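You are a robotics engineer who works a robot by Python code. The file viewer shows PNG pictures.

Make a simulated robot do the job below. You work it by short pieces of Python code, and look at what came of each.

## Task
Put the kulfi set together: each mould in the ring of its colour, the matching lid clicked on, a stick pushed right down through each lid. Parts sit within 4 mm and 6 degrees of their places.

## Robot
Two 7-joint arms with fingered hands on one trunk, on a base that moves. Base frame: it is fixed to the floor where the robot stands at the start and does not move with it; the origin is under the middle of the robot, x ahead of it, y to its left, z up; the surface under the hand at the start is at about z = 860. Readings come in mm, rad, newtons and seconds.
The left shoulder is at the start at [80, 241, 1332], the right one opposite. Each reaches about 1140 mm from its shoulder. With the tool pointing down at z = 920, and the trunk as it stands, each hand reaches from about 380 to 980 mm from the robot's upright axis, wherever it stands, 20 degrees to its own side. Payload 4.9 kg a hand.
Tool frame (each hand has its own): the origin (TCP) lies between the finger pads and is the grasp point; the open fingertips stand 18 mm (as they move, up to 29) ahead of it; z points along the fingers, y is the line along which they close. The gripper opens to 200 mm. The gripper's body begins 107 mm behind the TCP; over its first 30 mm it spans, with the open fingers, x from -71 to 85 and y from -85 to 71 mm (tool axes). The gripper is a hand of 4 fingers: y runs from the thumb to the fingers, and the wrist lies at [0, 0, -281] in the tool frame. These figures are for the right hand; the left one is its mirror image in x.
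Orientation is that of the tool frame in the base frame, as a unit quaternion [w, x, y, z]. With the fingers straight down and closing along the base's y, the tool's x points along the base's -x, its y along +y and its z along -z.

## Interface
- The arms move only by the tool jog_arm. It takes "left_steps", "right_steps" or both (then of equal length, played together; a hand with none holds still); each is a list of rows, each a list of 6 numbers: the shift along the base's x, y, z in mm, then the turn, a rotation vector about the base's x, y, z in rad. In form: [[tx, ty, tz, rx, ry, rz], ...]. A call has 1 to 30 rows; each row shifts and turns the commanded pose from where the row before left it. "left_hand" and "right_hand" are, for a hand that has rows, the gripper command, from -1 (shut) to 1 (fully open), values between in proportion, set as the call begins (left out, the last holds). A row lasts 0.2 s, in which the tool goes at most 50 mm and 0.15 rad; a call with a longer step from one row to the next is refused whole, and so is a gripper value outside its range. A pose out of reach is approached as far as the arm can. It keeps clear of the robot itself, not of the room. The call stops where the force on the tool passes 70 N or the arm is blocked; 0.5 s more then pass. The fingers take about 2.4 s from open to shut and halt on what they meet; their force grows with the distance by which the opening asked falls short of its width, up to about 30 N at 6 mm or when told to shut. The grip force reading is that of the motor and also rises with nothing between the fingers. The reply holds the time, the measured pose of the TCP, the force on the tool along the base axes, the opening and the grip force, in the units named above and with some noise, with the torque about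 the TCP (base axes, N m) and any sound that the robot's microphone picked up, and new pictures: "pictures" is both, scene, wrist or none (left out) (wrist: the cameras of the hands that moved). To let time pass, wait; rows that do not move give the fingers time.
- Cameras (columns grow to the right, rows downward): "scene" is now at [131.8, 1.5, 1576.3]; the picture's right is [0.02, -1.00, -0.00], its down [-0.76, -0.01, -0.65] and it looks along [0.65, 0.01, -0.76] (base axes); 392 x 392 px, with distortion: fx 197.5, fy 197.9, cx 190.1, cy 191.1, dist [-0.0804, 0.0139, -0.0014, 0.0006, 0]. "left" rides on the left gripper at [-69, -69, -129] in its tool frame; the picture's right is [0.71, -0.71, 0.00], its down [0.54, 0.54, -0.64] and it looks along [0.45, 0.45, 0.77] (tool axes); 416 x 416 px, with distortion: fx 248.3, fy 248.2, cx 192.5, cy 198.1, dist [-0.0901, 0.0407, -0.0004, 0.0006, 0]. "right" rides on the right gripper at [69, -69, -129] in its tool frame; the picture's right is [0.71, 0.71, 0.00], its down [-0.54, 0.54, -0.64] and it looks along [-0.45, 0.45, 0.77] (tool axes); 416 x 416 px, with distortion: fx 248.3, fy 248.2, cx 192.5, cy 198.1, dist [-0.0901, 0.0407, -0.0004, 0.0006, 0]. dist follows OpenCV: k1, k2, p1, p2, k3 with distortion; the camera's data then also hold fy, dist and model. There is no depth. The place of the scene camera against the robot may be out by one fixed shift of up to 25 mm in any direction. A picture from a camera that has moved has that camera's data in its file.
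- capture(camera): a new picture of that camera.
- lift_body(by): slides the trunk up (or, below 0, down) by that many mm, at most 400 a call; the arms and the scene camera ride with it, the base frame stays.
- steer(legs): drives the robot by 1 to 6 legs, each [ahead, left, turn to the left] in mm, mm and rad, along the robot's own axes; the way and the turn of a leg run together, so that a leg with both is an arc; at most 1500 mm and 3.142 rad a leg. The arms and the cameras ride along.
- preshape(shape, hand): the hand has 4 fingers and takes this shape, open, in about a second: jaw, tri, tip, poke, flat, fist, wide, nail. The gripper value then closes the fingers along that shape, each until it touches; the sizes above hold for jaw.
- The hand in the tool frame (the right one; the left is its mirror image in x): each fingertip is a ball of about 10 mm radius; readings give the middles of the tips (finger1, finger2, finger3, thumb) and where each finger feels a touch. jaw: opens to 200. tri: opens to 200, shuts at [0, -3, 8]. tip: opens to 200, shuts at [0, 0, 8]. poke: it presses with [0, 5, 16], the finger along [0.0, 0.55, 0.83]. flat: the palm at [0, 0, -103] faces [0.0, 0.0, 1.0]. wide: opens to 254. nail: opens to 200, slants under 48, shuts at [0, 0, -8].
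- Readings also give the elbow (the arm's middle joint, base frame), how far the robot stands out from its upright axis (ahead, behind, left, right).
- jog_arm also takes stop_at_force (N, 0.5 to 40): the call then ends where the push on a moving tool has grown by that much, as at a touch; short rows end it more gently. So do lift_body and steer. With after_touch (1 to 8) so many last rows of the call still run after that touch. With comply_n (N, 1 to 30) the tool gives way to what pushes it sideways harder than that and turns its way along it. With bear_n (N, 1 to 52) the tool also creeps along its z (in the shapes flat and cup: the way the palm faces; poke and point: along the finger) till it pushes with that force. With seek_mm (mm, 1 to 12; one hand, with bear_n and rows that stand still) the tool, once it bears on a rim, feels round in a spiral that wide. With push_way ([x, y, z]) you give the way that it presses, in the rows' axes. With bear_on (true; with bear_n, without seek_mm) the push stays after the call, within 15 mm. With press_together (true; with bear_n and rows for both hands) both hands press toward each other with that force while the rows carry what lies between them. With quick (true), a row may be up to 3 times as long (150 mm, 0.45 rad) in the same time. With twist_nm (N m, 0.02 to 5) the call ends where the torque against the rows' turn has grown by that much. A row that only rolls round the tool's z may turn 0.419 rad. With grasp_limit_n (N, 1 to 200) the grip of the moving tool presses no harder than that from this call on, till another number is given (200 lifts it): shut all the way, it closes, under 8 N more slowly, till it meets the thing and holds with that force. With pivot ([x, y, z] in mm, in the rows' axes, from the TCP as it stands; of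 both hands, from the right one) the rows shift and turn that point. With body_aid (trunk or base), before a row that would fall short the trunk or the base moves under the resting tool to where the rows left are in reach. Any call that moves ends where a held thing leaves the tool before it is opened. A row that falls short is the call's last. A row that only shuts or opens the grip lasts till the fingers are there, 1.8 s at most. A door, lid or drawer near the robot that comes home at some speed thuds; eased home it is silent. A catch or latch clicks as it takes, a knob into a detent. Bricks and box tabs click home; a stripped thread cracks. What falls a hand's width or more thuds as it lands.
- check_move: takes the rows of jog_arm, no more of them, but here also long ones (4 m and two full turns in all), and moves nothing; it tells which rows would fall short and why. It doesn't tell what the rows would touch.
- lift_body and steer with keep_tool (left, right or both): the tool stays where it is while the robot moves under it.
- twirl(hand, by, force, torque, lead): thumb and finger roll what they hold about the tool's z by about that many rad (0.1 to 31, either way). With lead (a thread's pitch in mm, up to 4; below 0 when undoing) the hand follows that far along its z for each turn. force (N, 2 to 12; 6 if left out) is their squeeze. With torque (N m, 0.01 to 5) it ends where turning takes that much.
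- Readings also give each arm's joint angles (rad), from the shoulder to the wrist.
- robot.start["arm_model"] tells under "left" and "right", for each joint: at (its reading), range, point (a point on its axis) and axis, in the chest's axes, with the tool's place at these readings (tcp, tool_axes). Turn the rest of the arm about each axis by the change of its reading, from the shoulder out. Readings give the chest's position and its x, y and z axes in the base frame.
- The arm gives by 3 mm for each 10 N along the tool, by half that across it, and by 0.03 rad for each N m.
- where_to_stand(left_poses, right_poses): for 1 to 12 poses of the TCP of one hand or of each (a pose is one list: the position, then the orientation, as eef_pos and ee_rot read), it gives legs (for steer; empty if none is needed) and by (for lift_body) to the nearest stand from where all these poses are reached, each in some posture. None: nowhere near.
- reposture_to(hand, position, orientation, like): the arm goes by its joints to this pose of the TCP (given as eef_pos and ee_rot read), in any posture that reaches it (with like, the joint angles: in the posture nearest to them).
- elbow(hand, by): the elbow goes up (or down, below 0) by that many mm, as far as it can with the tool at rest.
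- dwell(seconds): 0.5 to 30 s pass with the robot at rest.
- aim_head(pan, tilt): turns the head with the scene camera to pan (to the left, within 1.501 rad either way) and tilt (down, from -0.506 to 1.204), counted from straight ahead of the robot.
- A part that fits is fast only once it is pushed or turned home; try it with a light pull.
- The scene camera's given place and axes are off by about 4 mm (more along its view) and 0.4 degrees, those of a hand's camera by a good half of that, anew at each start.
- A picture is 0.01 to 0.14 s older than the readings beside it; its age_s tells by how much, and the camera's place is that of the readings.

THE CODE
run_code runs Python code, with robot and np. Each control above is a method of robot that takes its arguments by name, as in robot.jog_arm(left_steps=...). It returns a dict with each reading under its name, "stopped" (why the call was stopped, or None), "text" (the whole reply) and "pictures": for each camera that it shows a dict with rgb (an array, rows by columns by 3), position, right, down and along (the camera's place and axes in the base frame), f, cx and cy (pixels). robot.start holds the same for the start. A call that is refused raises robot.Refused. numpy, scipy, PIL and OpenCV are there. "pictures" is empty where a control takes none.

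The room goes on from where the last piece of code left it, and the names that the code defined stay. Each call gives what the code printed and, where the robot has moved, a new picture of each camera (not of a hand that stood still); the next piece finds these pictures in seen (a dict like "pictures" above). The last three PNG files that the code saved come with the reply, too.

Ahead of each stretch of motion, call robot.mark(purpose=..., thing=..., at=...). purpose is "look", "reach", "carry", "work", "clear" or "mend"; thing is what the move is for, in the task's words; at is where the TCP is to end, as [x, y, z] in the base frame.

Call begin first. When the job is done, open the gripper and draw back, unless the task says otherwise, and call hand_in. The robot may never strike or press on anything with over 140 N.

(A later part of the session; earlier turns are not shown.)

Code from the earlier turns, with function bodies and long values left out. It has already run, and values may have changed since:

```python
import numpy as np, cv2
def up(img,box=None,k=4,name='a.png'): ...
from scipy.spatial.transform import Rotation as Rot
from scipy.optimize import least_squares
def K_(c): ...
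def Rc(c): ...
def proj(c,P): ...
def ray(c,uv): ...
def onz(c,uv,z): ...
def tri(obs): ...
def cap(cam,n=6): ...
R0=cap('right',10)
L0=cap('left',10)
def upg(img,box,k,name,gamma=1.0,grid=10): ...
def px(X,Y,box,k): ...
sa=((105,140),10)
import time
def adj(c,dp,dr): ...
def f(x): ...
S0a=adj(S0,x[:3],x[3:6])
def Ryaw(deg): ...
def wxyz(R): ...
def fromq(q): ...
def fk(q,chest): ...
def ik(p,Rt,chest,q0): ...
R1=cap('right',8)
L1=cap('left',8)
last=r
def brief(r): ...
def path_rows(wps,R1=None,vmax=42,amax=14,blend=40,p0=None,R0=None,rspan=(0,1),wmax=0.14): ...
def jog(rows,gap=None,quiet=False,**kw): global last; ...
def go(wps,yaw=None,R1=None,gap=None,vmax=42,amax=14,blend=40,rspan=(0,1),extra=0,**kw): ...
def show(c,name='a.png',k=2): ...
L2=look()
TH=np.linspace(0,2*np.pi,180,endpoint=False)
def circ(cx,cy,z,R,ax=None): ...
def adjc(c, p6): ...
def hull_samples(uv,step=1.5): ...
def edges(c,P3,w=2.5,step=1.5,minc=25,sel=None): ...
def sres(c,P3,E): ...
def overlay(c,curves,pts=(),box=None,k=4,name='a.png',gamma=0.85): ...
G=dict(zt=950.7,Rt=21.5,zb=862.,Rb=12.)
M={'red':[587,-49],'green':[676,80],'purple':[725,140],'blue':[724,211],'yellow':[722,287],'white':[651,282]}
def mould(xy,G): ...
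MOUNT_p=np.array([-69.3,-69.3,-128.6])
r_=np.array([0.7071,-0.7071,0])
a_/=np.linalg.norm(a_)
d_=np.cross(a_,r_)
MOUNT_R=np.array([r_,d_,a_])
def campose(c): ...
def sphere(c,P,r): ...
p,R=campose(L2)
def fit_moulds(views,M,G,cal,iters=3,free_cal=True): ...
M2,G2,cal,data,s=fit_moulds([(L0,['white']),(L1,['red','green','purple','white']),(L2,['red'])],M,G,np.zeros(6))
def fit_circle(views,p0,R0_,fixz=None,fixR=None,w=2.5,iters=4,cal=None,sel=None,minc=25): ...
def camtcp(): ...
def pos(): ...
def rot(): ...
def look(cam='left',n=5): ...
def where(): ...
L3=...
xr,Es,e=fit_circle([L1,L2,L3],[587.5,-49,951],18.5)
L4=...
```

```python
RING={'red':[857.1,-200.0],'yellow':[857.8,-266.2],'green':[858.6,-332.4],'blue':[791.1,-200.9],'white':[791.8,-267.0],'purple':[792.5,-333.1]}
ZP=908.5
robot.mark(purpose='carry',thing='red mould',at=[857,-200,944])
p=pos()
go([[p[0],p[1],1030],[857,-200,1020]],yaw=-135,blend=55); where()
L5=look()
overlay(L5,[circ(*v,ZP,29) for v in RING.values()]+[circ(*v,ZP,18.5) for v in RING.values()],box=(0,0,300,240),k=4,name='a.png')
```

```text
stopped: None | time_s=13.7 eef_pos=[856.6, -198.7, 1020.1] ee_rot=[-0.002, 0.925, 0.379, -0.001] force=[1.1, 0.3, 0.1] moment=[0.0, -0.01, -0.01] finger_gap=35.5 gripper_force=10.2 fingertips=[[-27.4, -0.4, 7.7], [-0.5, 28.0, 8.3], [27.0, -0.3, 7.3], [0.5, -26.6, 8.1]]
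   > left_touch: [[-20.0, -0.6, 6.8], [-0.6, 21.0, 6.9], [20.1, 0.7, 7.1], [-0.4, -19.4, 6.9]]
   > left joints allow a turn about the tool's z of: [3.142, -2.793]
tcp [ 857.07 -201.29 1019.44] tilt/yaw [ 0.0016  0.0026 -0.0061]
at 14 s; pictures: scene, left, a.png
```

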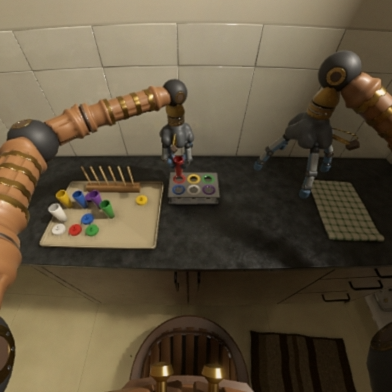

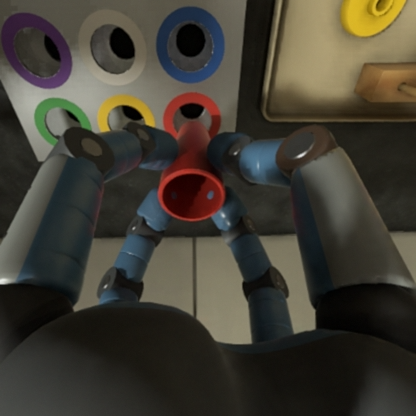

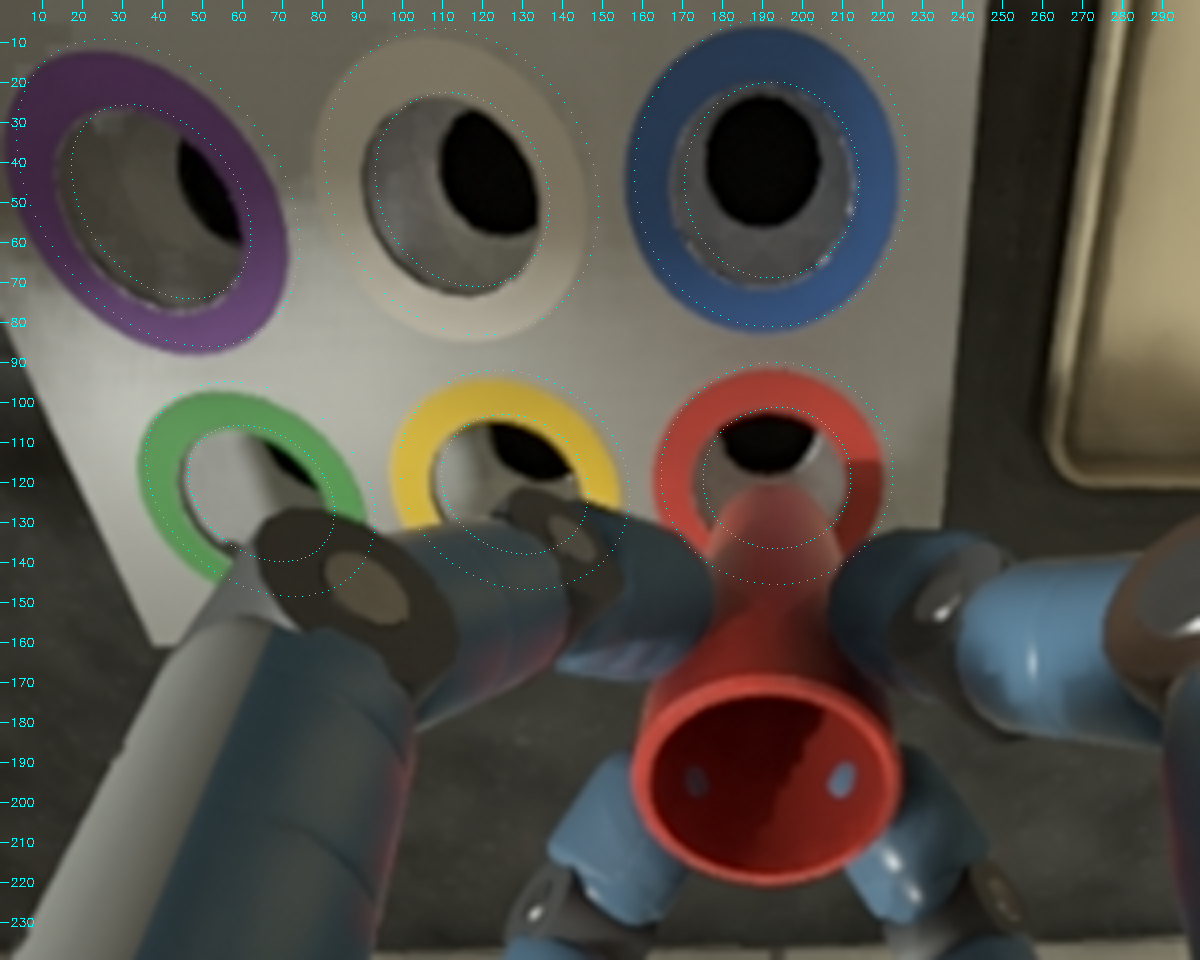

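```python
IDX={'red':(1,1),'yellow':(1,0),'green':(1,-1),'blue':(-1,1),'white':(-1,0),'purple':(-1,-1)}
def grid(g):
    cx,cy,th,pt=g[:4]; c,s=np.cos(th),np.sin(th)
    return {k:np.array([cx+c*i*pt/2-s*j*pt,cy+s*i*pt/2+c*j*pt]) for k,(i,j) in IDX.items()}
def fit_grid(views,g,fix={},iters=4):
    g=np.array(g,float)
    for it in range(iters):
        D=[]
        for c,ks in views:
            for k,sel in ks.items():
                D.append((c,k,edges(c,circ(*grid(g)[k],g[4],g[5]),w=[4,3,1.5,1.5,1.5][it],step=1.5,minc=20,sel=sel)))
        def f(y):
            gr=grid(y); return np.r_[np.concatenate([sres(c,circ(*gr[k],y[4],y[5]),E)/.3 for c,k,E in D if len(E)]),[(y[i]-v)*50 for i,v in fix.items()]]
        s=least_squares(f,g,loss='soft_l1',x_scale=[1,1,.01,1,1,1]); g=s.x
    return g,D,np.median(abs(s.fun))*.3
top=lambda a,b:a[1]<125
k5={'blue':None,'purple':None,'white':None,'green':top,'yellow':top,'red':top}
g5,D,e=fit_grid([(L5,k5)],[825,-268,0.01,66,908.5,29],fix={4:908.5}); print(g5.round(3),e)
for c,nm in ((R0,'R0'),(R1,'R1')):
    ks={k:None for k in IDX if not(nm=='R1' and k in('blue','red'))}
    g,_,e=fit_grid([(c,ks)],g5,fix={4:908.5}); print(nm,g.round(3),e)
    g,_,e=fit_grid([(c,ks)],g5,fix={3:66}); print(nm,g.round(3),e)
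g,_,e=fit_grid([(L5,k5)],g5,fix={3:66}); print(g.round(3),e)
print({k:v.round(1) for k,v in grid(g5).items()})
print('socket',fit_circle([L5],[791.5,-202,862],14,fixz=864,w=4)[0].round(2))
print('hole',fit_circle([L5],[791.5,-202,908.5],19,fixz=908.5,minc=15)[0].round(2))
for c in (L4,L5):
    xx=fit_circle([c],c['tcp']+[0,0,9],18.3,fixR=18.35)[0]; print('rim rel',(xx[:3]-c['tcp']).round(2))
overlay(L5,[circ(*v,g5[4],g5[5]) for v in grid(g5).values()]+[circ(*L5['tcp'][:2],L5['tcp'][2]-82,12.3)],[E for _,_,E in D],box=(0,0,300,240),k=4,name='a.png')
```

```text
[ 8.26702e+02 -2.69142e+02  1.40000e-02  6.66180e+01  9.08500e+02
  2.91140e+01] 0.07566458615843885
R0 [ 8.25780e+02 -2.72446e+02  1.50000e-02  6.57360e+01  9.08500e+02
  2.35080e+01] 0.5031418441882067
R0 [ 8.26974e+02 -2.71975e+02  1.50000e-02  6.60000e+01  9.07030e+02
  2.36020e+01] 0.5031426550607989
R1 [ 8.26934e+02 -2.69142e+02 -1.07000e-01  6.29620e+01  9.08500e+02
  2.43120e+01] 0.3871841619267134
R1 [ 8.36572e+02 -2.50755e+02 -1.07000e-01  6.60000e+01  8.90869e+02
  2.54850e+01] 0.3871839981475249
[ 8.26077e+02 -2.68509e+02  1.40000e-02  6.60000e+01  9.10725e+02
  2.88440e+01] 0.0756623897109705
{'red': array([ 859.1, -202.1]), 'yellow': array([ 860. , -268.7]), 'green': array([ 861. , -335.3]), 'blue': array([ 792.4, -203. ]), 'white': array([ 793.4, -269.6]), 'purple': array([ 794.3, -336.2])}
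socket [ 792.44 -203.11  864.     14.54]
hole [ 792.13 -203.64  908.5    19.34]
rim rel [-3.07  0.44 13.98]
rim rel [-3.66  0.48 15.99]
at 14 s; pictures: a.png
```

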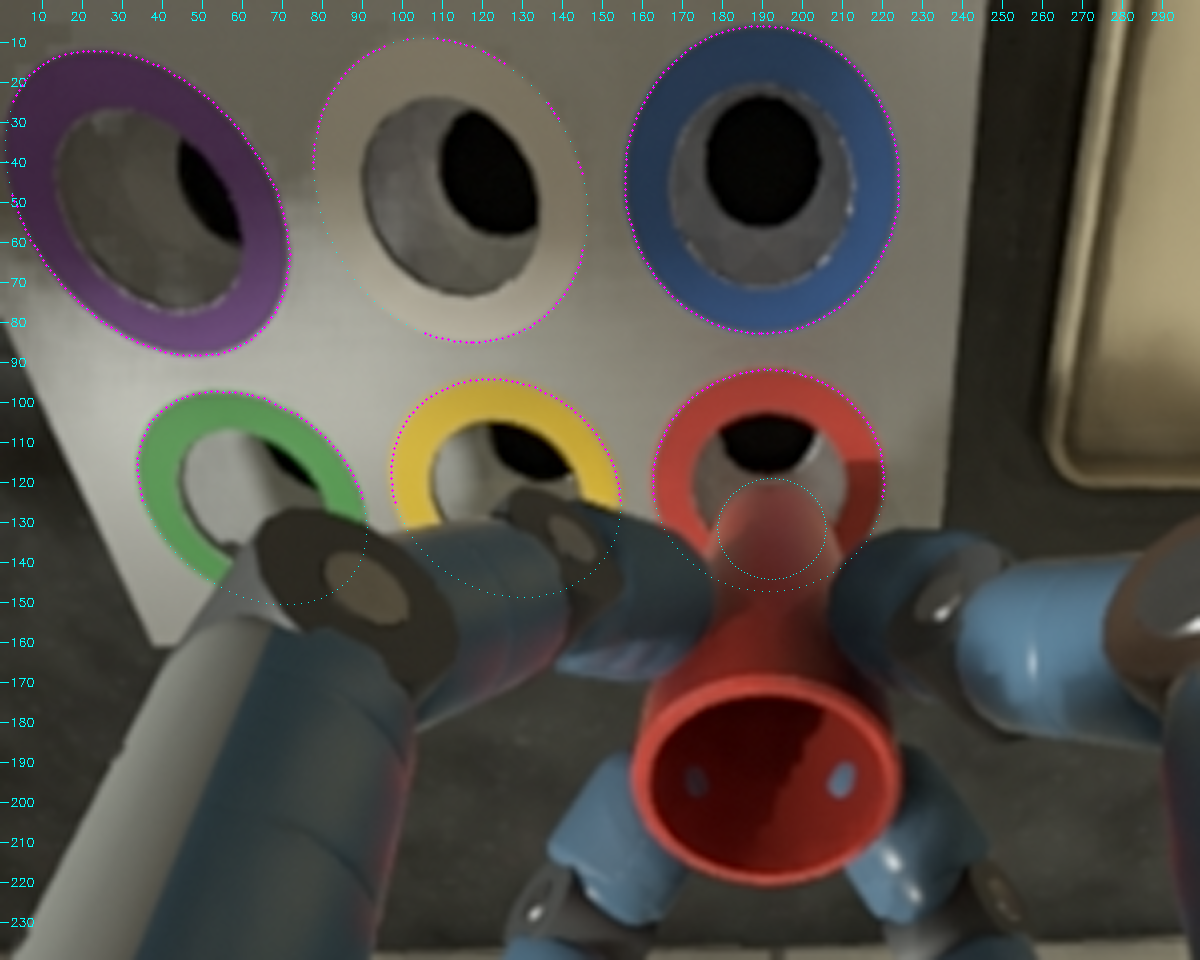

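```python
GR=np.array([826.1,-268.6,0.014,66.0,910.5,28.9]); RING=grid(GR); print({k:v.round(1) for k,v in RING.items()})
go([[*RING['red'],956]],yaw=-135,vmax=25,amax=8); where()
L6=look()
p=pos(); d=np.array([*RING['red'],936])-p
jog([list(d/5)+[0,0,0]]*5,stop_at_force=3); where()
L7=look(); show(L7)
```

```text
{'red': array([ 858.2, -202.1]), 'yellow': array([ 859.1, -268.1]), 'green': array([ 860. , -334.1]), 'blue': array([ 792.2, -203.1]), 'white': array([ 793.1, -269.1]), 'purple': array([ 794. , -335.1])}
stopped: None | time_s=15.2 eef_pos=[858.9, -200.2, 957.2] ee_rot=[-0.002, 0.923, 0.384, 0.004] force=[-0.7, 0.4, 0.8] moment=[-0.01, -0.04, -0.03] finger_gap=35.4 gripper_force=9.9 fingertips=[[-27.4, -0.4, 7.7], [-0.5, 28.0, 8.3], [27.0, -0.3, 7.3], [0.5, -26.6, 8.1]]
   > left_touch: [[-19.7, 0.1, 6.9], [-0.1, 21.4, 6.7], [19.7, -0.2, 7.1], [1.0, -18.8, 7.3]]
   > left joints allow a turn about the tool's z of: [3.142, -2.793]
tcp [ 857.58 -201.94  957.48] tilt/yaw [ 0.0057 -0.0068  0.0013]
stopped: stopped in row 5 (left hand): the force on the tool changed by as much as was asked; the commanded pose now lies on the row's line, as far along as the tool got | time_s=16.7 eef_pos=[857.7, -200.0, 942.6] ee_rot=[-0.003, 0.923, 0.384, 0.004] force=[-0.2, 0.8, 1.9] moment=[-0.02, -0.01, -0.01] finger_gap=35.9 gripper_force=9.6 fingertips=[[-27.4, -0.4, 7.7], [-0.5, 28.0, 8.3], [27.0, -0.3, 7.3], [0.5, -26.6, 8.1]]
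   > left_touch: [[-20.5, -0.6, 6.7], [-0.8, 20.4, 7.7], [19.7, -0.2, 6.7], [-0.2, -18.4, 6.9]]
   > left joints allow a turn about the tool's z of: [3.142, -2.793]
   > stopped in row 5 (left hand): the force on the tool changed by as much as was asked; the commanded pose now lies on the row's line, as far along as the tool got
tcp [ 858.27 -202.78  942.71] tilt/yaw [ 0.0062 -0.0052  0.0023]
at 17 s; pictures: scene, left, a.png
```

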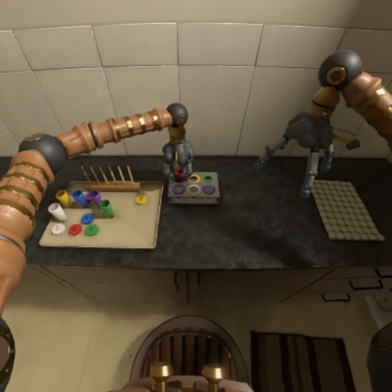

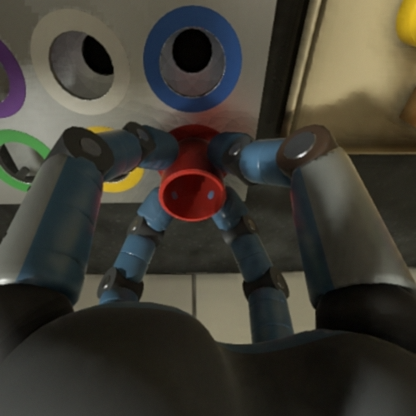

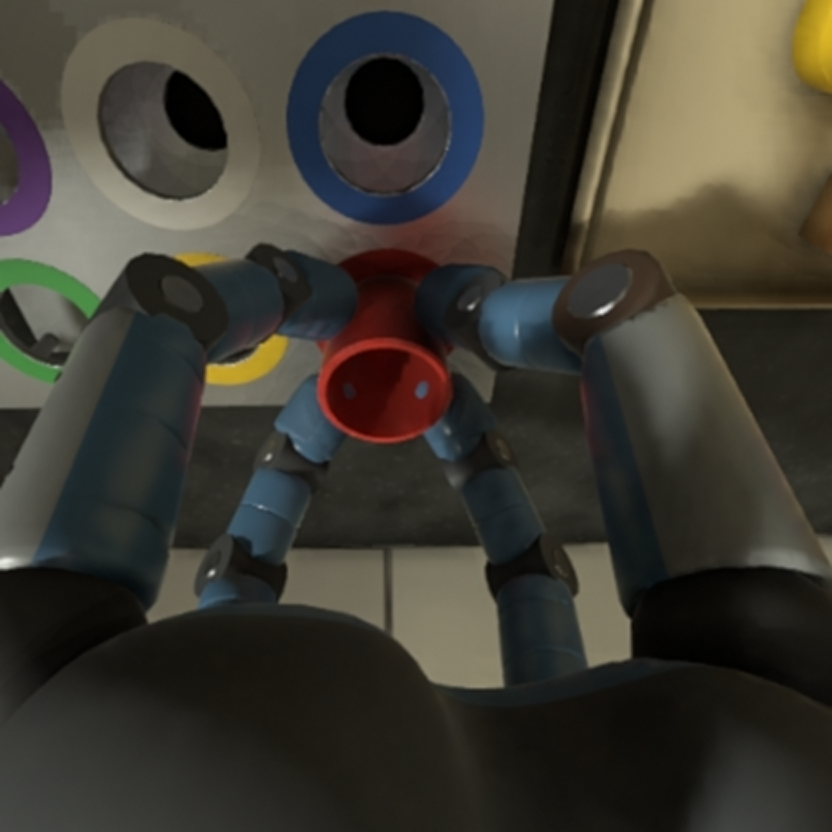

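```python
def notred(a,b): return a[1]<124
VG=[(L5,k5),(L6,{'blue':None,'white':None}),(L7,{'blue':None,'white':None})]
g,D,e=fit_grid(VG,GR); print(g.round(3),e)
for k in ['blue']:
    xx,Es,e=fit_circle([L5,L6,L7],[*RING[k],864],14.5,w=3); print('socket',k,xx.round(2),e)
    xx,Es,e=fit_circle([L5,L6,L7],[*RING[k],910],19.3,w=3,minc=15); print('hole',k,xx.round(2),e)
    xx,Es,e=fit_circle([L5,L6,L7],[*RING[k],910],29,w=3,minc=15); print('ring',k,xx.round(2),e)
Rv=cap('right',6); Sv=cap('scene',6)
upg(L7['f32'],(20,0,260,135),5,'a.png',0.5)
upg(Rv['f32'],(180,150,320,280),7,'b.png',0.7)
upg(Sv['f32'],(160,150,230,215),14,'c.png',0.6)
```

```text
[ 8.25157e+02 -2.67801e+02  1.50000e-02  6.54060e+01  9.13326e+02
  2.85060e+01] 0.2224026200546163
socket blue [ 792.34 -202.95  863.46   14.73] 0.24748027693004815
hole blue [ 791.9  -203.34  909.36   19.32] 0.3006839828681507
ring blue [ 791.92 -202.87  910.96   28.91] 0.26185639290725815
at 17 s; pictures: a.png, b.png, c.png
```

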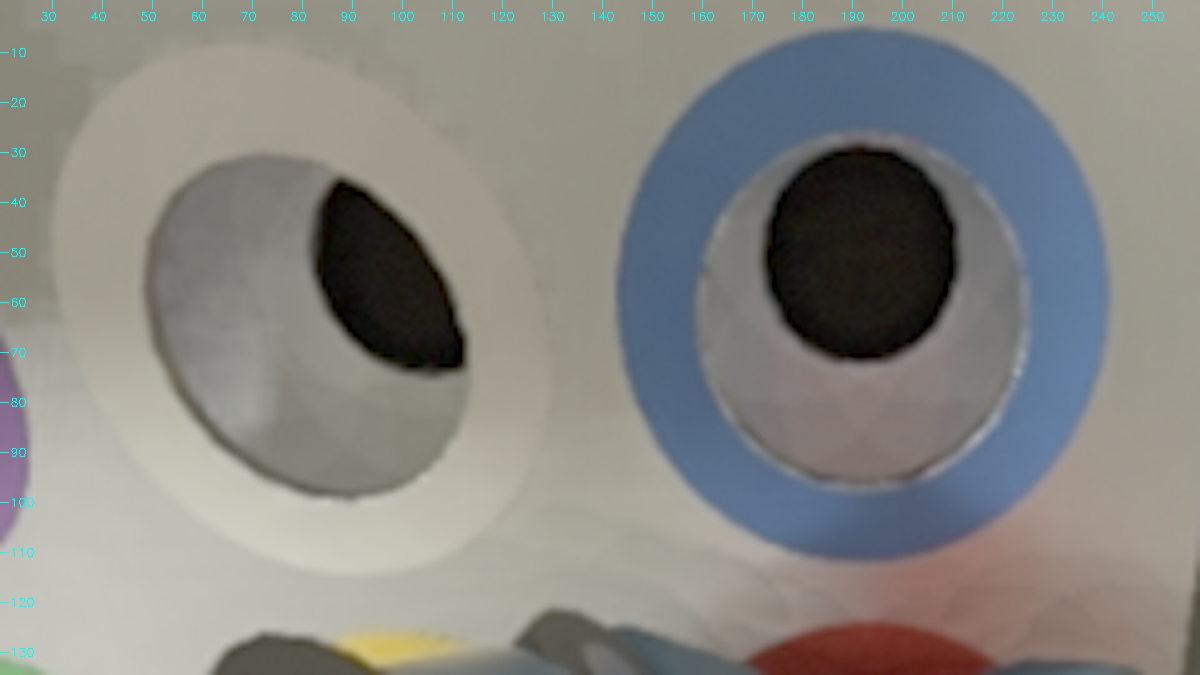

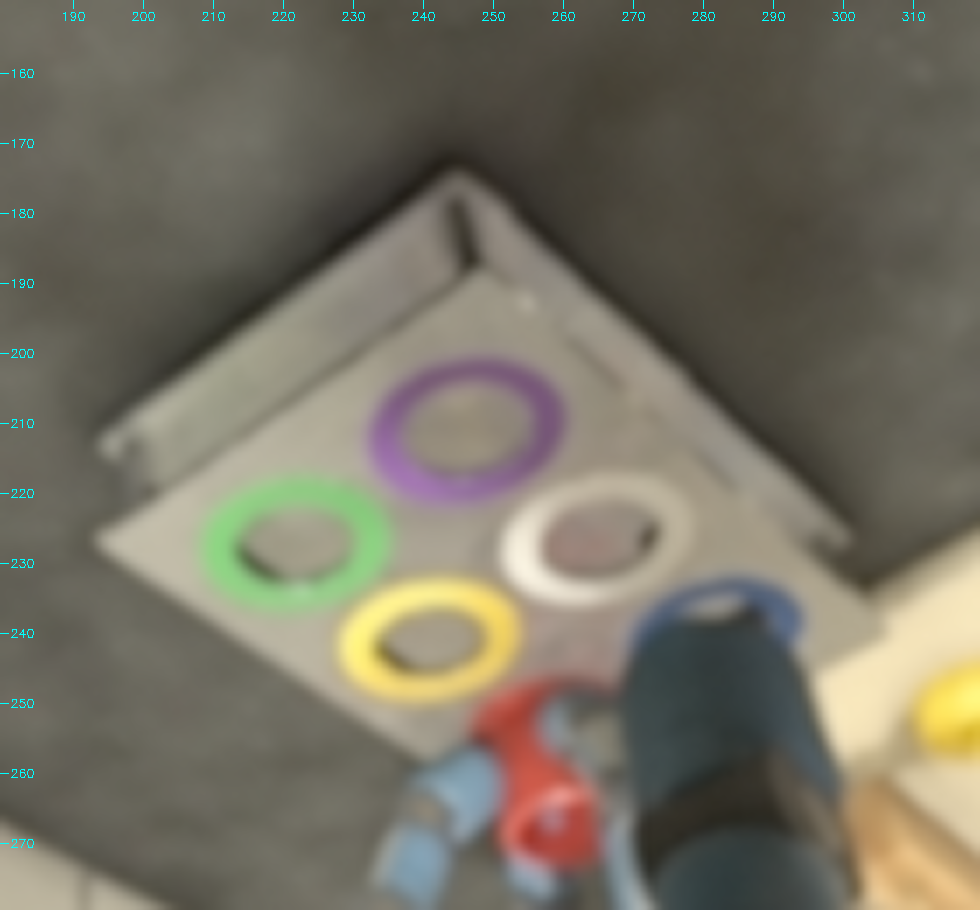

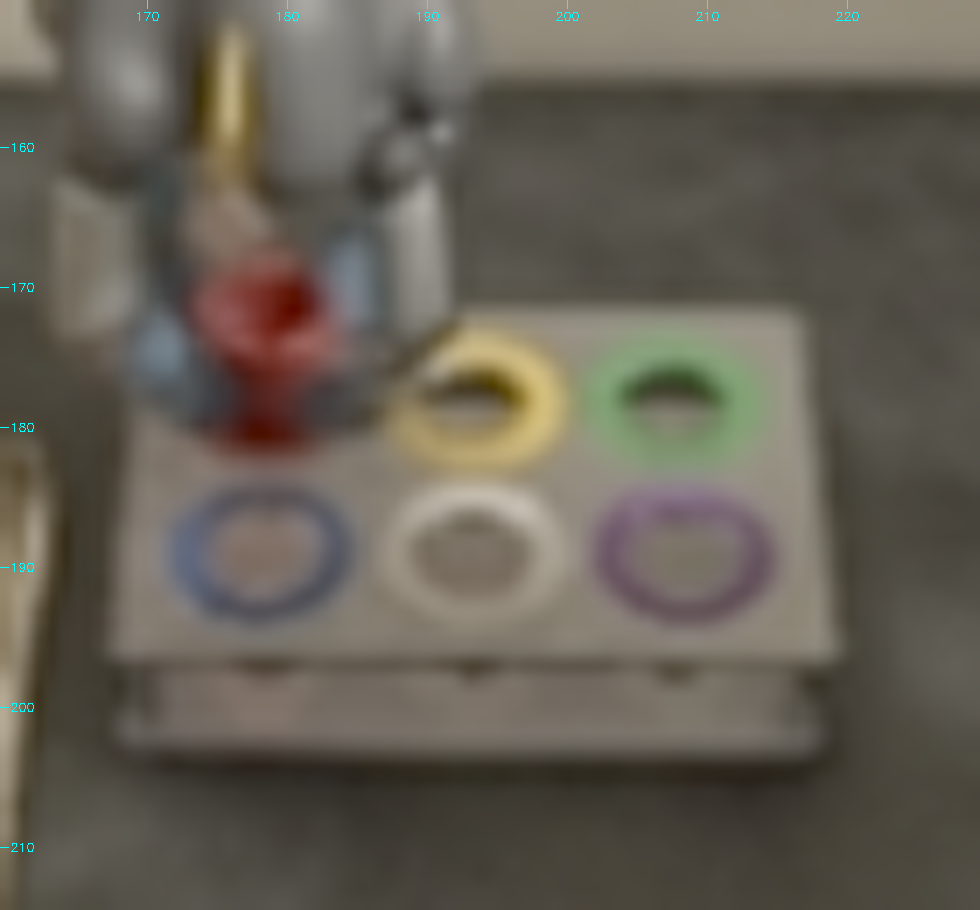

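```python
print('stick top',tri([(S0a,px(862,112,*sa)),(L2,(235.3,334.5))]), 'stick foot',tri([(S0a,px(855,302,*sa)),(L2,(227.3,261))]))
M.update({'green':[676.4,79.9],'purple':[723.6,142.0],'white':[651,283.3]})
robot.mark(purpose='clear',thing='red mould',at=[858,-203,1010])
jog([[0.]*6],gap=68,quiet=True)
robot.mark(purpose='reach',thing='green mould',at=[676,80,944])
p=pos()
go([[p[0],p[1],1030],[*M['green'],1015]],yaw=-95,blend=50,rspan=(0.15,1)); where()
L8=look(); show(L8)
```

```text
stick top (array([ 829.79168702,    7.71677408, 1010.24865149]), array([0.6, 0.6])) stick foot (array([839.55827724,  10.90715206, 885.91268356]), array([0.3, 0.3]))
stopped: None | time_s=22.1 eef_pos=[676.7, 83.2, 1015.5] ee_rot=[0.003, 0.737, 0.676, -0.002] force=[0.2, 0.4, 0.0] moment=[-0.02, 0.0, -0.02] finger_gap=68.1 gripper_force=0.0 fingertips=[[-43.2, 0.4, 7.9], [-0.1, 44.0, 7.9], [43.6, -0.9, 7.7], [0.3, -43.8, 8.2]]
   > left joints allow a turn about the tool's z of: [3.665, -2.269]
tcp [ 676.25   80.73 1015.58] tilt/yaw [-0.0077  0.0007  0.6992]
at 22 s; pictures: scene, left, a.png
```

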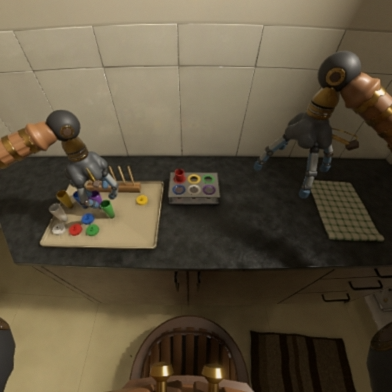

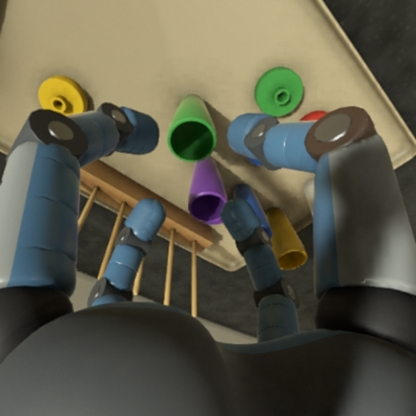

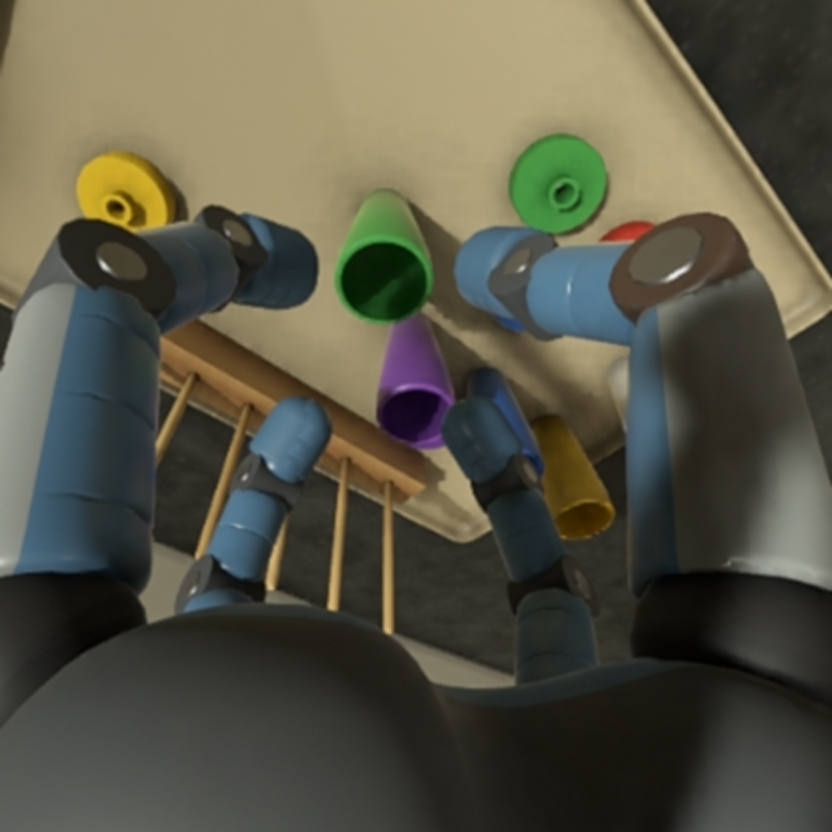

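```python
PAR=dict(cal=np.zeros(6),zt=np.array([953.]),Ri=np.array([18.7]),bi=np.array([0.]),grid=GR.copy(),br=np.array([0.]))
for k,v in M.items(): PAR['m_'+k]=np.array(v,float)
PAR['m_red']=np.array([587.7,-48.8])
def F_rim(k): return lambda P:(circ(*P['m_'+k],P['zt'][0],P['Ri'][0]),P['bi'][0])
def F_ring(k): return lambda P:(circ(*grid(P['grid'])[k],P['grid'][4],P['grid'][5]),P['br'][0])
OBS=[]
def addobs(c,name,F,sel=None,w=2.5,minc=20,PAR_=None):
    P=PAR_ or PAR
    o=dict(c=c,name=name,F=F,sel=sel,minc=minc); o['E']=edges(adjc(c,P['cal']),F(P)[0],w=w,step=1.5,sel=sel,minc=minc); OBS.append(o); return o
def reedge(w=1.5,obs=None):
    for o in (obs or OBS): o['E']=edges(adjc(o['c'],PAR['cal']),o['F'](PAR)[0],w=w,step=1.5,sel=o['sel'],minc=o['minc'])
def ba(free,obs=None,prior=None,verbose=True):
    obs=[o for o in (obs or OBS) if len(o['E'])>3]
    sz=[len(PAR[k]) for k in free]; ix=np.r_[0,np.cumsum(sz)]
    def un(x):
        P=dict(PAR); P.update({k:x[ix[i]:ix[i+1]] for i,k in enumerate(free)}); return P
    def f(x,parts=False):
        P=un(x); cc={}; r=[]
        for o in obs:
            if id(o['c']) not in cc: cc[id(o['c'])]=adjc(o['c'],P['cal'])
            P3,b=o['F'](P); r.append((sres(cc[id(o['c'])],P3,o['E'])-b)/0.3)
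        if parts: return r
        r=[a*min(1,np.sqrt(40/len(a))) for a in r]
        r+=[P['cal'][:3]/1.5,P['cal'][3:]/0.003,P['bi']/0.3,P['br']/0.2]
        if prior: r.append(prior(P))
        return np.concatenate(r)
    x0=np.concatenate([PAR[k] for k in free])
    s=least_squares(f,x0,loss='soft_l1',x_scale='jac'); PAR.update(un(s.x))
    sd=np.sqrt(np.diag(np.linalg.pinv(s.jac.T@s.jac)))
    if verbose:
        for i,k in enumerate(free): print(k,PAR[k].round(4 if k=='cal' else 3),'+-',sd[ix[i]:ix[i+1]].round(4 if k=='cal' else 2))
        print([(o['name'],len(a),round(float(np.median(abs(a))*.3),2)) for o,a in zip(obs,f(s.x,True))])
    return s
np.set_printoptions(suppress=True,linewidth=160)
for c,n,ks in [(L0,'L0',['white']),(L1,'L1',['red','green','purple','blue']),(L2,'L2',['red']),(L3,'L3',['red']),(L8,'L8',['green','purple'])]:
    for k in ks: addobs(c,n+k,F_rim(k),sel=(lambda a,b:a[0]<219) if (n=='L8' and k=='purple') else None)
for (c,ks),n in zip(VG,['L5','L6','L7']):
    for k,sel in ks.items(): addobs(c,n+k,F_ring(k),sel=sel,w=3)
free=['cal','zt','Ri','bi','br','grid']+['m_'+k for k in ['red','green','purple','blue','white']]
ba(free,verbose=False); reedge(2); ba(free,verbose=False); reedge(1.5); ba(free)
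overlay(adjc(L8,PAR['cal']),[F_rim(k)(PAR)[0] for k in M],[o['E'] for o in OBS if o['c'] is L8],box=(150,80,320,280),k=5,name='a.png')
```

```text
cal [  0.8631 -37.6736  45.6379  -0.0018  -0.0065   0.0127] +- [0.1919 4.7491 5.2617 0.0008 0.0008 0.001 ]
zt [896.68] +- [7.12]
Ri [17.537] +- [0.09]
bi [0.561] +- [0.08]
br [0.022] +- [0.08]
grid [ 824.906 -266.722   -0.      65.151  854.671   28.402] +- [0.23 0.14 0.   0.12 7.1  0.1 ]
m_red [586.558 -48.958] +- [0.15 0.1 ]
m_green [676.22   78.523] +- [0.11 0.12]
m_purple [723.677 138.736] +- [0.17 0.18]
m_blue [724.359 210.187] +- [0.29 0.28]
m_white [650.086 281.057] +- [0.2  0.27]
[('L0white', 45, 0.47), ('L1red', 47, 0.15), ('L1green', 47, 0.22), ('L1purple', 40, 0.16), ('L1blue', 39, 0.13), ('L2red', 77, 0.28), ('L3red', 103, 0.14), ('L8green', 80, 0.11), ('L8purple', 42, 0.27), ('L5blue', 153, 0.12), ('L5purple', 137, 0.12), ('L5white', 81, 0.15), ('L5green', 59, 0.09), ('L5yellow', 63, 0.1), ('L5red', 67, 0.08), ('L6blue', 200, 0.51), ('L6white', 108, 0.32), ('L7blue', 216, 0.22), ('L7white', 101, 0.19)]
at 22 s; pictures: a.png
```

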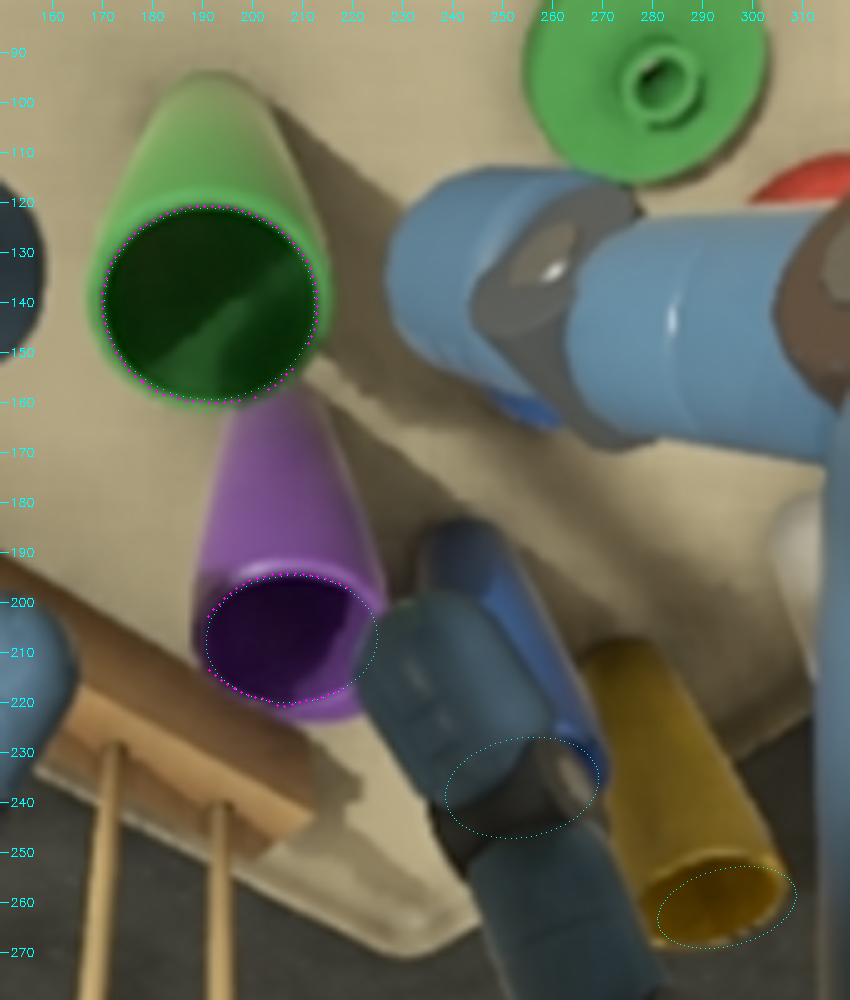

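```python
VN={}
def vkey(c):
    if id(c) not in VN: VN[id(c)]=('v%d'%len(VN),c); PAR[VN[id(c)][0]]=np.zeros(6)
    return VN[id(c)][0]
def camP(c,P=None):
    k=vkey(c); P=P or PAR
    return adjc(c,P['cal']+P.get(k,PAR[k]))
def reedge(w=1.5,obs=None):
    for o in (obs or OBS): o['E']=edges(camP(o['c']),o['F'](PAR)[0],w=w,step=1.5,sel=o['sel'],minc=o['minc'])
def addobs(c,name,F,sel=None,w=2.5,minc=20,keep=True):
    o=dict(c=c,name=name,F=F,sel=sel,minc=minc); o['E']=edges(camP(c),F(PAR)[0],w=w,step=1.5,sel=sel,minc=minc)
    if keep: OBS.append(o)
    return o
SV=np.array([.4,.4,.4,.002,.002,.002])
def ba(free,obs=None,prior=None,verbose=True,views=True):
    obs=[o for o in (obs or OBS) if len(o['E'])>3]
    vs=sorted({vkey(o['c']) for o in obs}) if views else []
    free=list(free)+vs
    sz=[len(PAR[k]) for k in free]; ix=np.r_[0,np.cumsum(sz)]
    def un(x):
        P=dict(PAR); P.update({k:x[ix[i]:ix[i+1]] for i,k in enumerate(free)}); return P
    def f(x,parts=False):
        P=un(x); cc={}; r=[]
        for o in obs:
            if id(o['c']) not in cc: cc[id(o['c'])]=camP(o['c'],P)
            P3,b=o['F'](P); r.append((sres(cc[id(o['c'])],P3,o['E'])-b)/0.25)
        if parts: return r
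        r=[np.sign(a)*np.sqrt(2*(np.sqrt(1+a*a)-1)+1e-12)*min(1,np.sqrt(20/len(a))) for a in r]
        r+=[P['cal'][:3]/1.5,P['cal'][3:]/0.003,P['bi']/0.3,P['br']/0.2]+[P[k]/SV for k in vs]
        if prior: r.append(prior(P))
        return np.concatenate(r)
    x0=np.concatenate([PAR[k] for k in free])
    s=least_squares(f,x0,x_scale='jac',max_nfev=25,ftol=1e-5); PAR.update(un(s.x))
    sd=np.sqrt(np.diag(np.linalg.pinv(s.jac.T@s.jac)))
    if verbose:
        for i,k in enumerate(free):
            if k in vs and verbose<2: continue
            n=4 if (k=='cal' or k in vs) else 3
            print(k,PAR[k].round(n),'+-',sd[ix[i]:ix[i+1]].round(n if n==4 else 2))
        print([(o['name'],len(a),round(float(np.median(abs(a))*.25),2)) for o,a in zip(obs,f(s.x,True))])
    return s
PAR.update(cal=np.zeros(6),zt=np.array([953.]),Ri=np.array([18.5]),bi=np.array([0.]),grid=GR.copy())
for k,v in M.items(): PAR['m_'+k]=np.array(v,float)
PAR['m_red']=np.array([587.7,-48.8])
reedge(2.5); t=time.time(); ba(free,verbose=False); reedge(1.5); ba(free,verbose=2); print(time.time()-t)
```

```text
cal [-0.3815 -1.1666 -0.9516 -0.0002 -0.0013  0.0021] +- [0.6223 1.0779 1.2205 0.0019 0.002  0.0022]
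zt [949.775] +- [1.84]
Ri [18.578] +- [0.19]
bi [0.195] +- [0.11]
br [0.255] +- [0.1]
grid [ 822.758 -267.735    0.011   64.821  915.049   28.078] +- [0.84 0.77 0.   0.48 2.06 0.23]
m_red [588.296 -49.531] +- [0.6  0.53]
m_green [677.425  79.878] +- [0.65 0.61]
m_purple [725.742 142.503] +- [0.82 0.83]
m_blue [725.447 214.729] +- [0.9  1.05]
m_white [652.962 282.881] +- [1.21 1.14]
v0 [ 0.     -0.1416  0.1681  0.0006  0.0008  0.0006] +- [0.4    0.398  0.3971 0.002  0.002  0.002 ]
v1 [-0.143  -0.0259 -0.0624  0.0006 -0.0007  0.0018] +- [0.3922 0.3833 0.3934 0.0018 0.0017 0.0018]
v2 [-0.0168  0.4025  0.0735 -0.0019 -0.0004 -0.0003] +- [0.3388 0.3418 0.3604 0.0016 0.0017 0.002 ]
v3 [-0.0869 -0.4824  0.2577  0.003  -0.0006 -0.0002] +- [0.3346 0.3509 0.3472 0.0018 0.0018 0.002 ]
v4 [ 0.2214  0.1664 -0.5057 -0.0024  0.0015 -0.    ] +- [0.3607 0.3553 0.358  0.0016 0.0017 0.0018]
v5 [ 0.0662 -0.1569 -0.1824  0.0007 -0.0006  0.0005] +- [0.3081 0.3546 0.3675 0.0015 0.0014 0.0013]
v6 [-0.2403  0.0682  0.336  -0.0008 -0.0005 -0.0012] +- [0.3032 0.3105 0.2797 0.0016 0.0015 0.0014]
v7 [ 0.1723  0.0868 -0.1525  0.0002 -0.0001 -0.0002] +- [0.2999 0.3227 0.3109 0.0017 0.0015 0.0014]
[('L0white', 62, 0.52), ('L1red', 54, 0.41), ('L1green', 50, 0.18), ('L1purple', 49, 0.25), ('L1blue', 43, 0.12), ('L2red', 78, 0.15), ('L3red', 105, 0.1), ('L8green', 84, 0.12), ('L8purple', 42, 0.28), ('L5blue', 152, 0.07), ('L5purple', 138, 0.09), ('L5white', 82, 0.1), ('L5green', 58, 0.07), ('L5yellow', 63, 0.08), ('L5red', 66, 0.07), ('L6blue', 200, 0.06), ('L6white', 107, 0.08), ('L7blue', 215, 0.06), ('L7white', 98, 0.07)]
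10.142439842224121
at 22 s; pictures: none, as the robot has not moved
```

```python
def touches(): 
    t=last.get('left_touch'); return 0 if t is None else sum(1 for a in t if a is not None and len(a)==3)
def grab(force=10):
    jog([[0.]*6],gap=0,grasp_limit_n=force)
VIEWS={}
go([[676.9,79.5,943]],yaw=-95,vmax=25,amax=8,quiet=True); where()
VIEWS['g_dn']=look()
grab(); VIEWS['g_held']=look(); show(VIEWS['g_held'],'a.png')
print(touches())
if touches()==4 and 31<last['left_finger_gap']<40:
    robot.mark(purpose='carry',thing='green mould',at=[859,-334,943])
    p=pos()
    go([[p[0],p[1],1062],[800,-240,1062],[859.5,-334,1022]],yaw=-135,blend=60,rspan=(0.15,0.95)); where()
    VIEWS['g_pre']=look(); show(VIEWS['g_pre'],'b.png')
```

```text
tcp [676.91  79.65 941.99] tilt/yaw [0.0024 0.0032 0.7009]
stopped: None | time_s=25.3 eef_pos=[676.9, 81.6, 942.8] ee_rot=[-0.001, 0.736, 0.677, 0.0] force=[-0.5, 0.6, 1.3] moment=[-0.02, 0.0, -0.01] finger_gap=37.4 gripper_force=8.7 fingertips=[[-28.8, 0.0, 9.2], [-0.2, 31.0, 8.4], [28.8, -0.4, 8.8], [0.2, -27.2, 7.9]]
   > left_mean force: [-0.05, 0.22, 0.25]
   > left_touch: [[-20.7, 1.0, 8.1], [-0.2, 22.6, 6.7], [21.1, 1.6, 7.2], [0.3, -19.4, 6.8]]
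   > left joints allow a turn about the tool's z of: [3.84, -2.269]
4
stopped: None | time_s=29.8 eef_pos=[860.3, -329.4, 1020.9] ee_rot=[0.001, 0.925, 0.38, 0.002] force=[0.5, -0.4, -0.2] moment=[0.01, 0.01, 0.0] finger_gap=37.8 gripper_force=10.2 fingertips=[[-27.4, -0.1, 7.0], [-0.6, 29.9, 7.9], [28.1, 0.3, 6.8], [0.0, -24.8, 6.3]]
   > left_touch: [[-19.8, 1.2, 6.6], [0.2, 23.0, 7.2], [20.6, 2.0, 6.5], [0.8, -18.2, 7.4]]
   > left joints allow a turn about the tool's z of: [3.142, -2.618]
tcp [ 858.84 -332.75 1022.03] tilt/yaw [-0.0014 -0.0034 -0.0078]
at 30 s; pictures: scene, left, a.png, b.png
```

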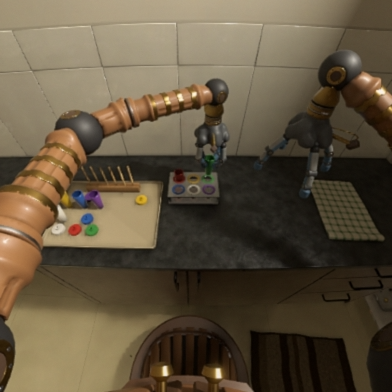

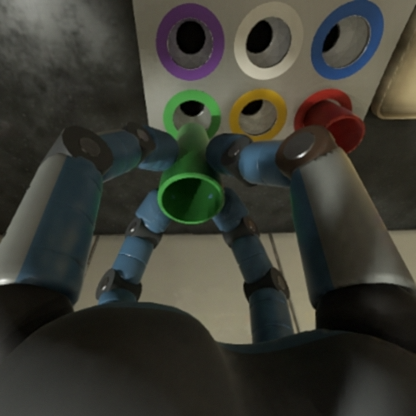

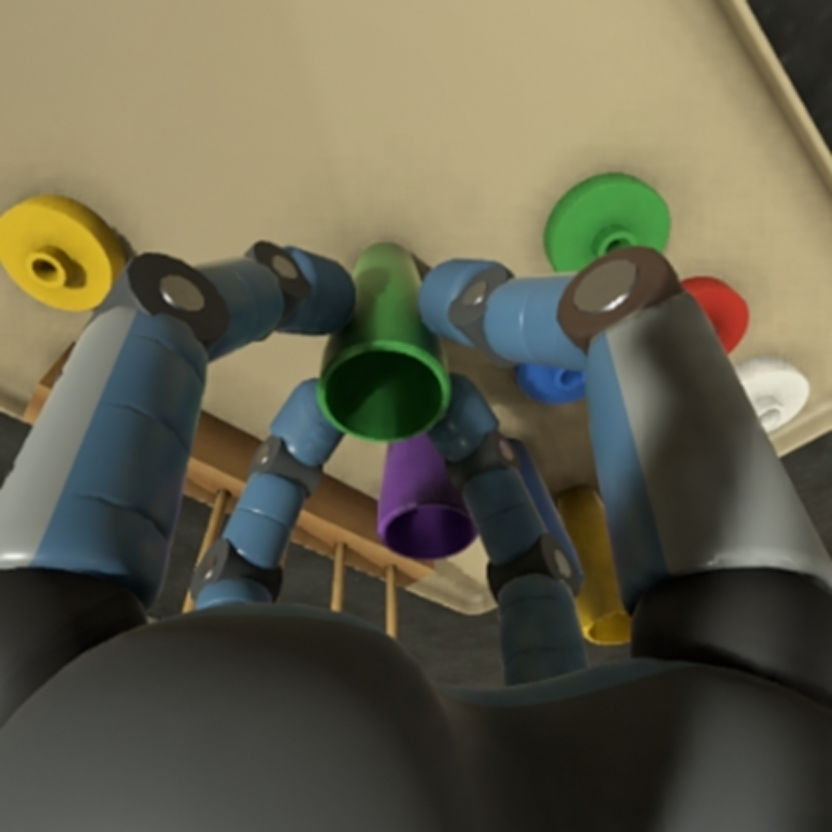

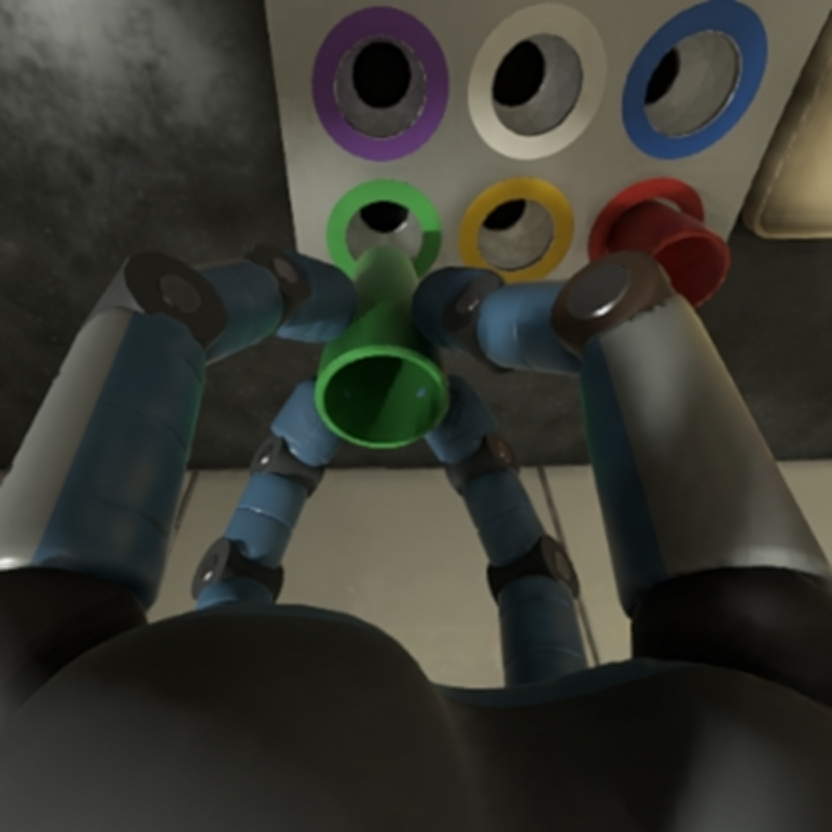

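```python
c=VIEWS['g_pre']
for k,sel in {'purple':None,'white':None,'blue':None,'green':lambda a,b:a[1]<128,'yellow':lambda a,b:a[1]<128}.items(): addobs(c,'gp'+k,F_ring(k),sel=sel,w=3.5)
addobs(VIEWS['g_dn'],'gdn',F_rim('green'),w=3.5)
ba(free,verbose=False); reedge(1.5); ba(free,verbose=2)
RING=grid(PAR['grid']); print({k:v.round(1) for k,v in RING.items()})
```

```text
cal [-0.4314 -1.0185 -0.8824 -0.0009 -0.0013  0.002 ] +- [0.5445 1.0658 1.2114 0.0016 0.0017 0.0019]
zt [950.598] +- [1.78]
Ri [18.482] +- [0.18]
bi [0.227] +- [0.11]
br [0.236] +- [0.09]
grid [ 824.008 -268.91     0.011   65.8    912.252   28.552] +- [0.67 0.56 0.   0.24 1.71 0.14]
m_red [588.127 -49.566] +- [0.57 0.49]
m_green [677.003  79.684] +- [0.59 0.55]
m_purple [725.13  142.138] +- [0.73 0.74]
m_blue [724.856 214.246] +- [0.79 0.95]
m_white [652.699 282.973] +- [1.18 1.1 ]
v0 [ 0.     -0.1344  0.1595  0.0006  0.0007  0.0006] +- [0.4    0.398  0.3972 0.002  0.002  0.002 ]
v1 [-0.0986 -0.0425 -0.0221  0.0007  0.      0.0019] +- [0.3903 0.3772 0.392  0.0017 0.0016 0.0017]
v2 [ 0.0103  0.3873  0.0185 -0.0017 -0.0002 -0.0002] +- [0.3362 0.3377 0.3581 0.0016 0.0016 0.002 ]
v3 [-0.0773 -0.4043  0.1303  0.0025 -0.0005 -0.0001] +- [0.3296 0.3347 0.3325 0.0017 0.0018 0.002 ]
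v4 [ 0.3039  0.0163 -0.6572 -0.0018  0.002   0.    ] +- [0.3326 0.3419 0.3414 0.0015 0.0016 0.0018]
v5 [ 0.1003  0.1655 -0.67    0.0007 -0.0011  0.0003] +- [0.3069 0.3104 0.2742 0.0014 0.0012 0.0012]
v6 [-0.3638 -0.0375  0.4181 -0.0007 -0.0005 -0.0012] +- [0.2975 0.3005 0.2616 0.0016 0.0014 0.0013]
v7 [-0.0156 -0.1359  0.1037  0.0004  0.0002 -0.0001] +- [0.2901 0.3031 0.2723 0.0016 0.0014 0.0013]
v8 [ 0.2757  0.0016  0.1431 -0.0017 -0.0005 -0.0002] +- [0.368  0.3302 0.2976 0.0015 0.0014 0.0012]
v9 [-0.1657  0.1114  0.3133  0.0006 -0.0009 -0.0002] +- [0.324  0.3104 0.3404 0.0017 0.0018 0.002 ]
[('L0white', 60, 0.52), ('L1red', 51, 0.39), ('L1green', 49, 0.17), ('L1purple', 48, 0.25), ('L1blue', 42, 0.12), ('L2red', 78, 0.15), ('L3red', 103, 0.08), ('L8green', 83, 0.11), ('L8purple', 43, 0.29), ('L5blue', 152, 0.06), ('L5purple', 138, 0.08), ('L5white', 83, 0.1), ('L5green', 59, 0.07), ('L5yellow', 63, 0.09), ('L5red', 66, 0.07), ('L6blue', 200, 0.07), ('L6white', 107, 0.1), ('L7blue', 215, 0.06), ('L7white', 99, 0.08), ('gppurple', 152, 0.08), ('gpwhite', 121, 0.11), ('gpblue', 142, 0.09), ('gpgreen', 74, 0.09), ('gpyellow', 75, 0.08), ('gdn', 110, 0.12)]
{'red': array([ 856.2, -202.8]), 'yellow': array([ 856.9, -268.5]), 'green': array([ 857.6, -334.3]), 'blue': array([ 790.4, -203.5]), 'white': array([ 791.1, -269.3]), 'purple': array([ 791.8, -335.1])}
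at 30 s; pictures: none, as the robot has not moved
```

```python
def seat(xy,tag):
    go([[*xy,955]],yaw=-135,vmax=25,amax=8,quiet=True); where(); print(last['left_force'],last['stopped'])
    VIEWS[tag+'_mid']=look(n=3)
    p=pos(); d=np.array([*xy,934])-p
    jog([list(d/5)+[0,0,0]]*5,stop_at_force=3); where()
    VIEWS[tag+'_set']=look(); show(VIEWS[tag+'_set'])
seat([857.6,-334.0],'g')
```

```text
tcp [ 858.85 -335.19  953.68] tilt/yaw [0.0037 0.0012 0.0014]
[0.2, -0.7, 0.2] None
stopped: stopped in row 5 (left hand): the force on the tool changed by as much as was asked; the commanded pose now lies on the row's line, as far along as the tool got | time_s=32.8 eef_pos=[857.8, -331.8, 940.8] ee_rot=[-0.002, 0.924, 0.384, 0.0] force=[0.3, 0.6, -0.1] moment=[0.0, 0.04, -0.01] finger_gap=38.1 gripper_force=10.2 fingertips=[[-27.4, -0.1, 7.0], [-0.6, 28.7, 6.4], [28.1, 0.3, 6.8], [0.0, -24.8, 6.3]]
   > left_touch: [[-20.2, 0.5, 7.3], [-0.5, 22.9, 5.9], [20.6, 2.2, 6.9], [1.7, -18.4, 6.3]]
   > left joints allow a turn about the tool's z of: [3.142, -2.793]
   > stopped in row 5 (left hand): the force on the tool changed by as much as was asked; the commanded pose now lies on the row's line, as far along as the tool got
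tcp [ 858.61 -334.95  941.47] tilt/yaw [0.003  0.0023 0.0027]
at 33 s; pictures: scene, left, a.png
```

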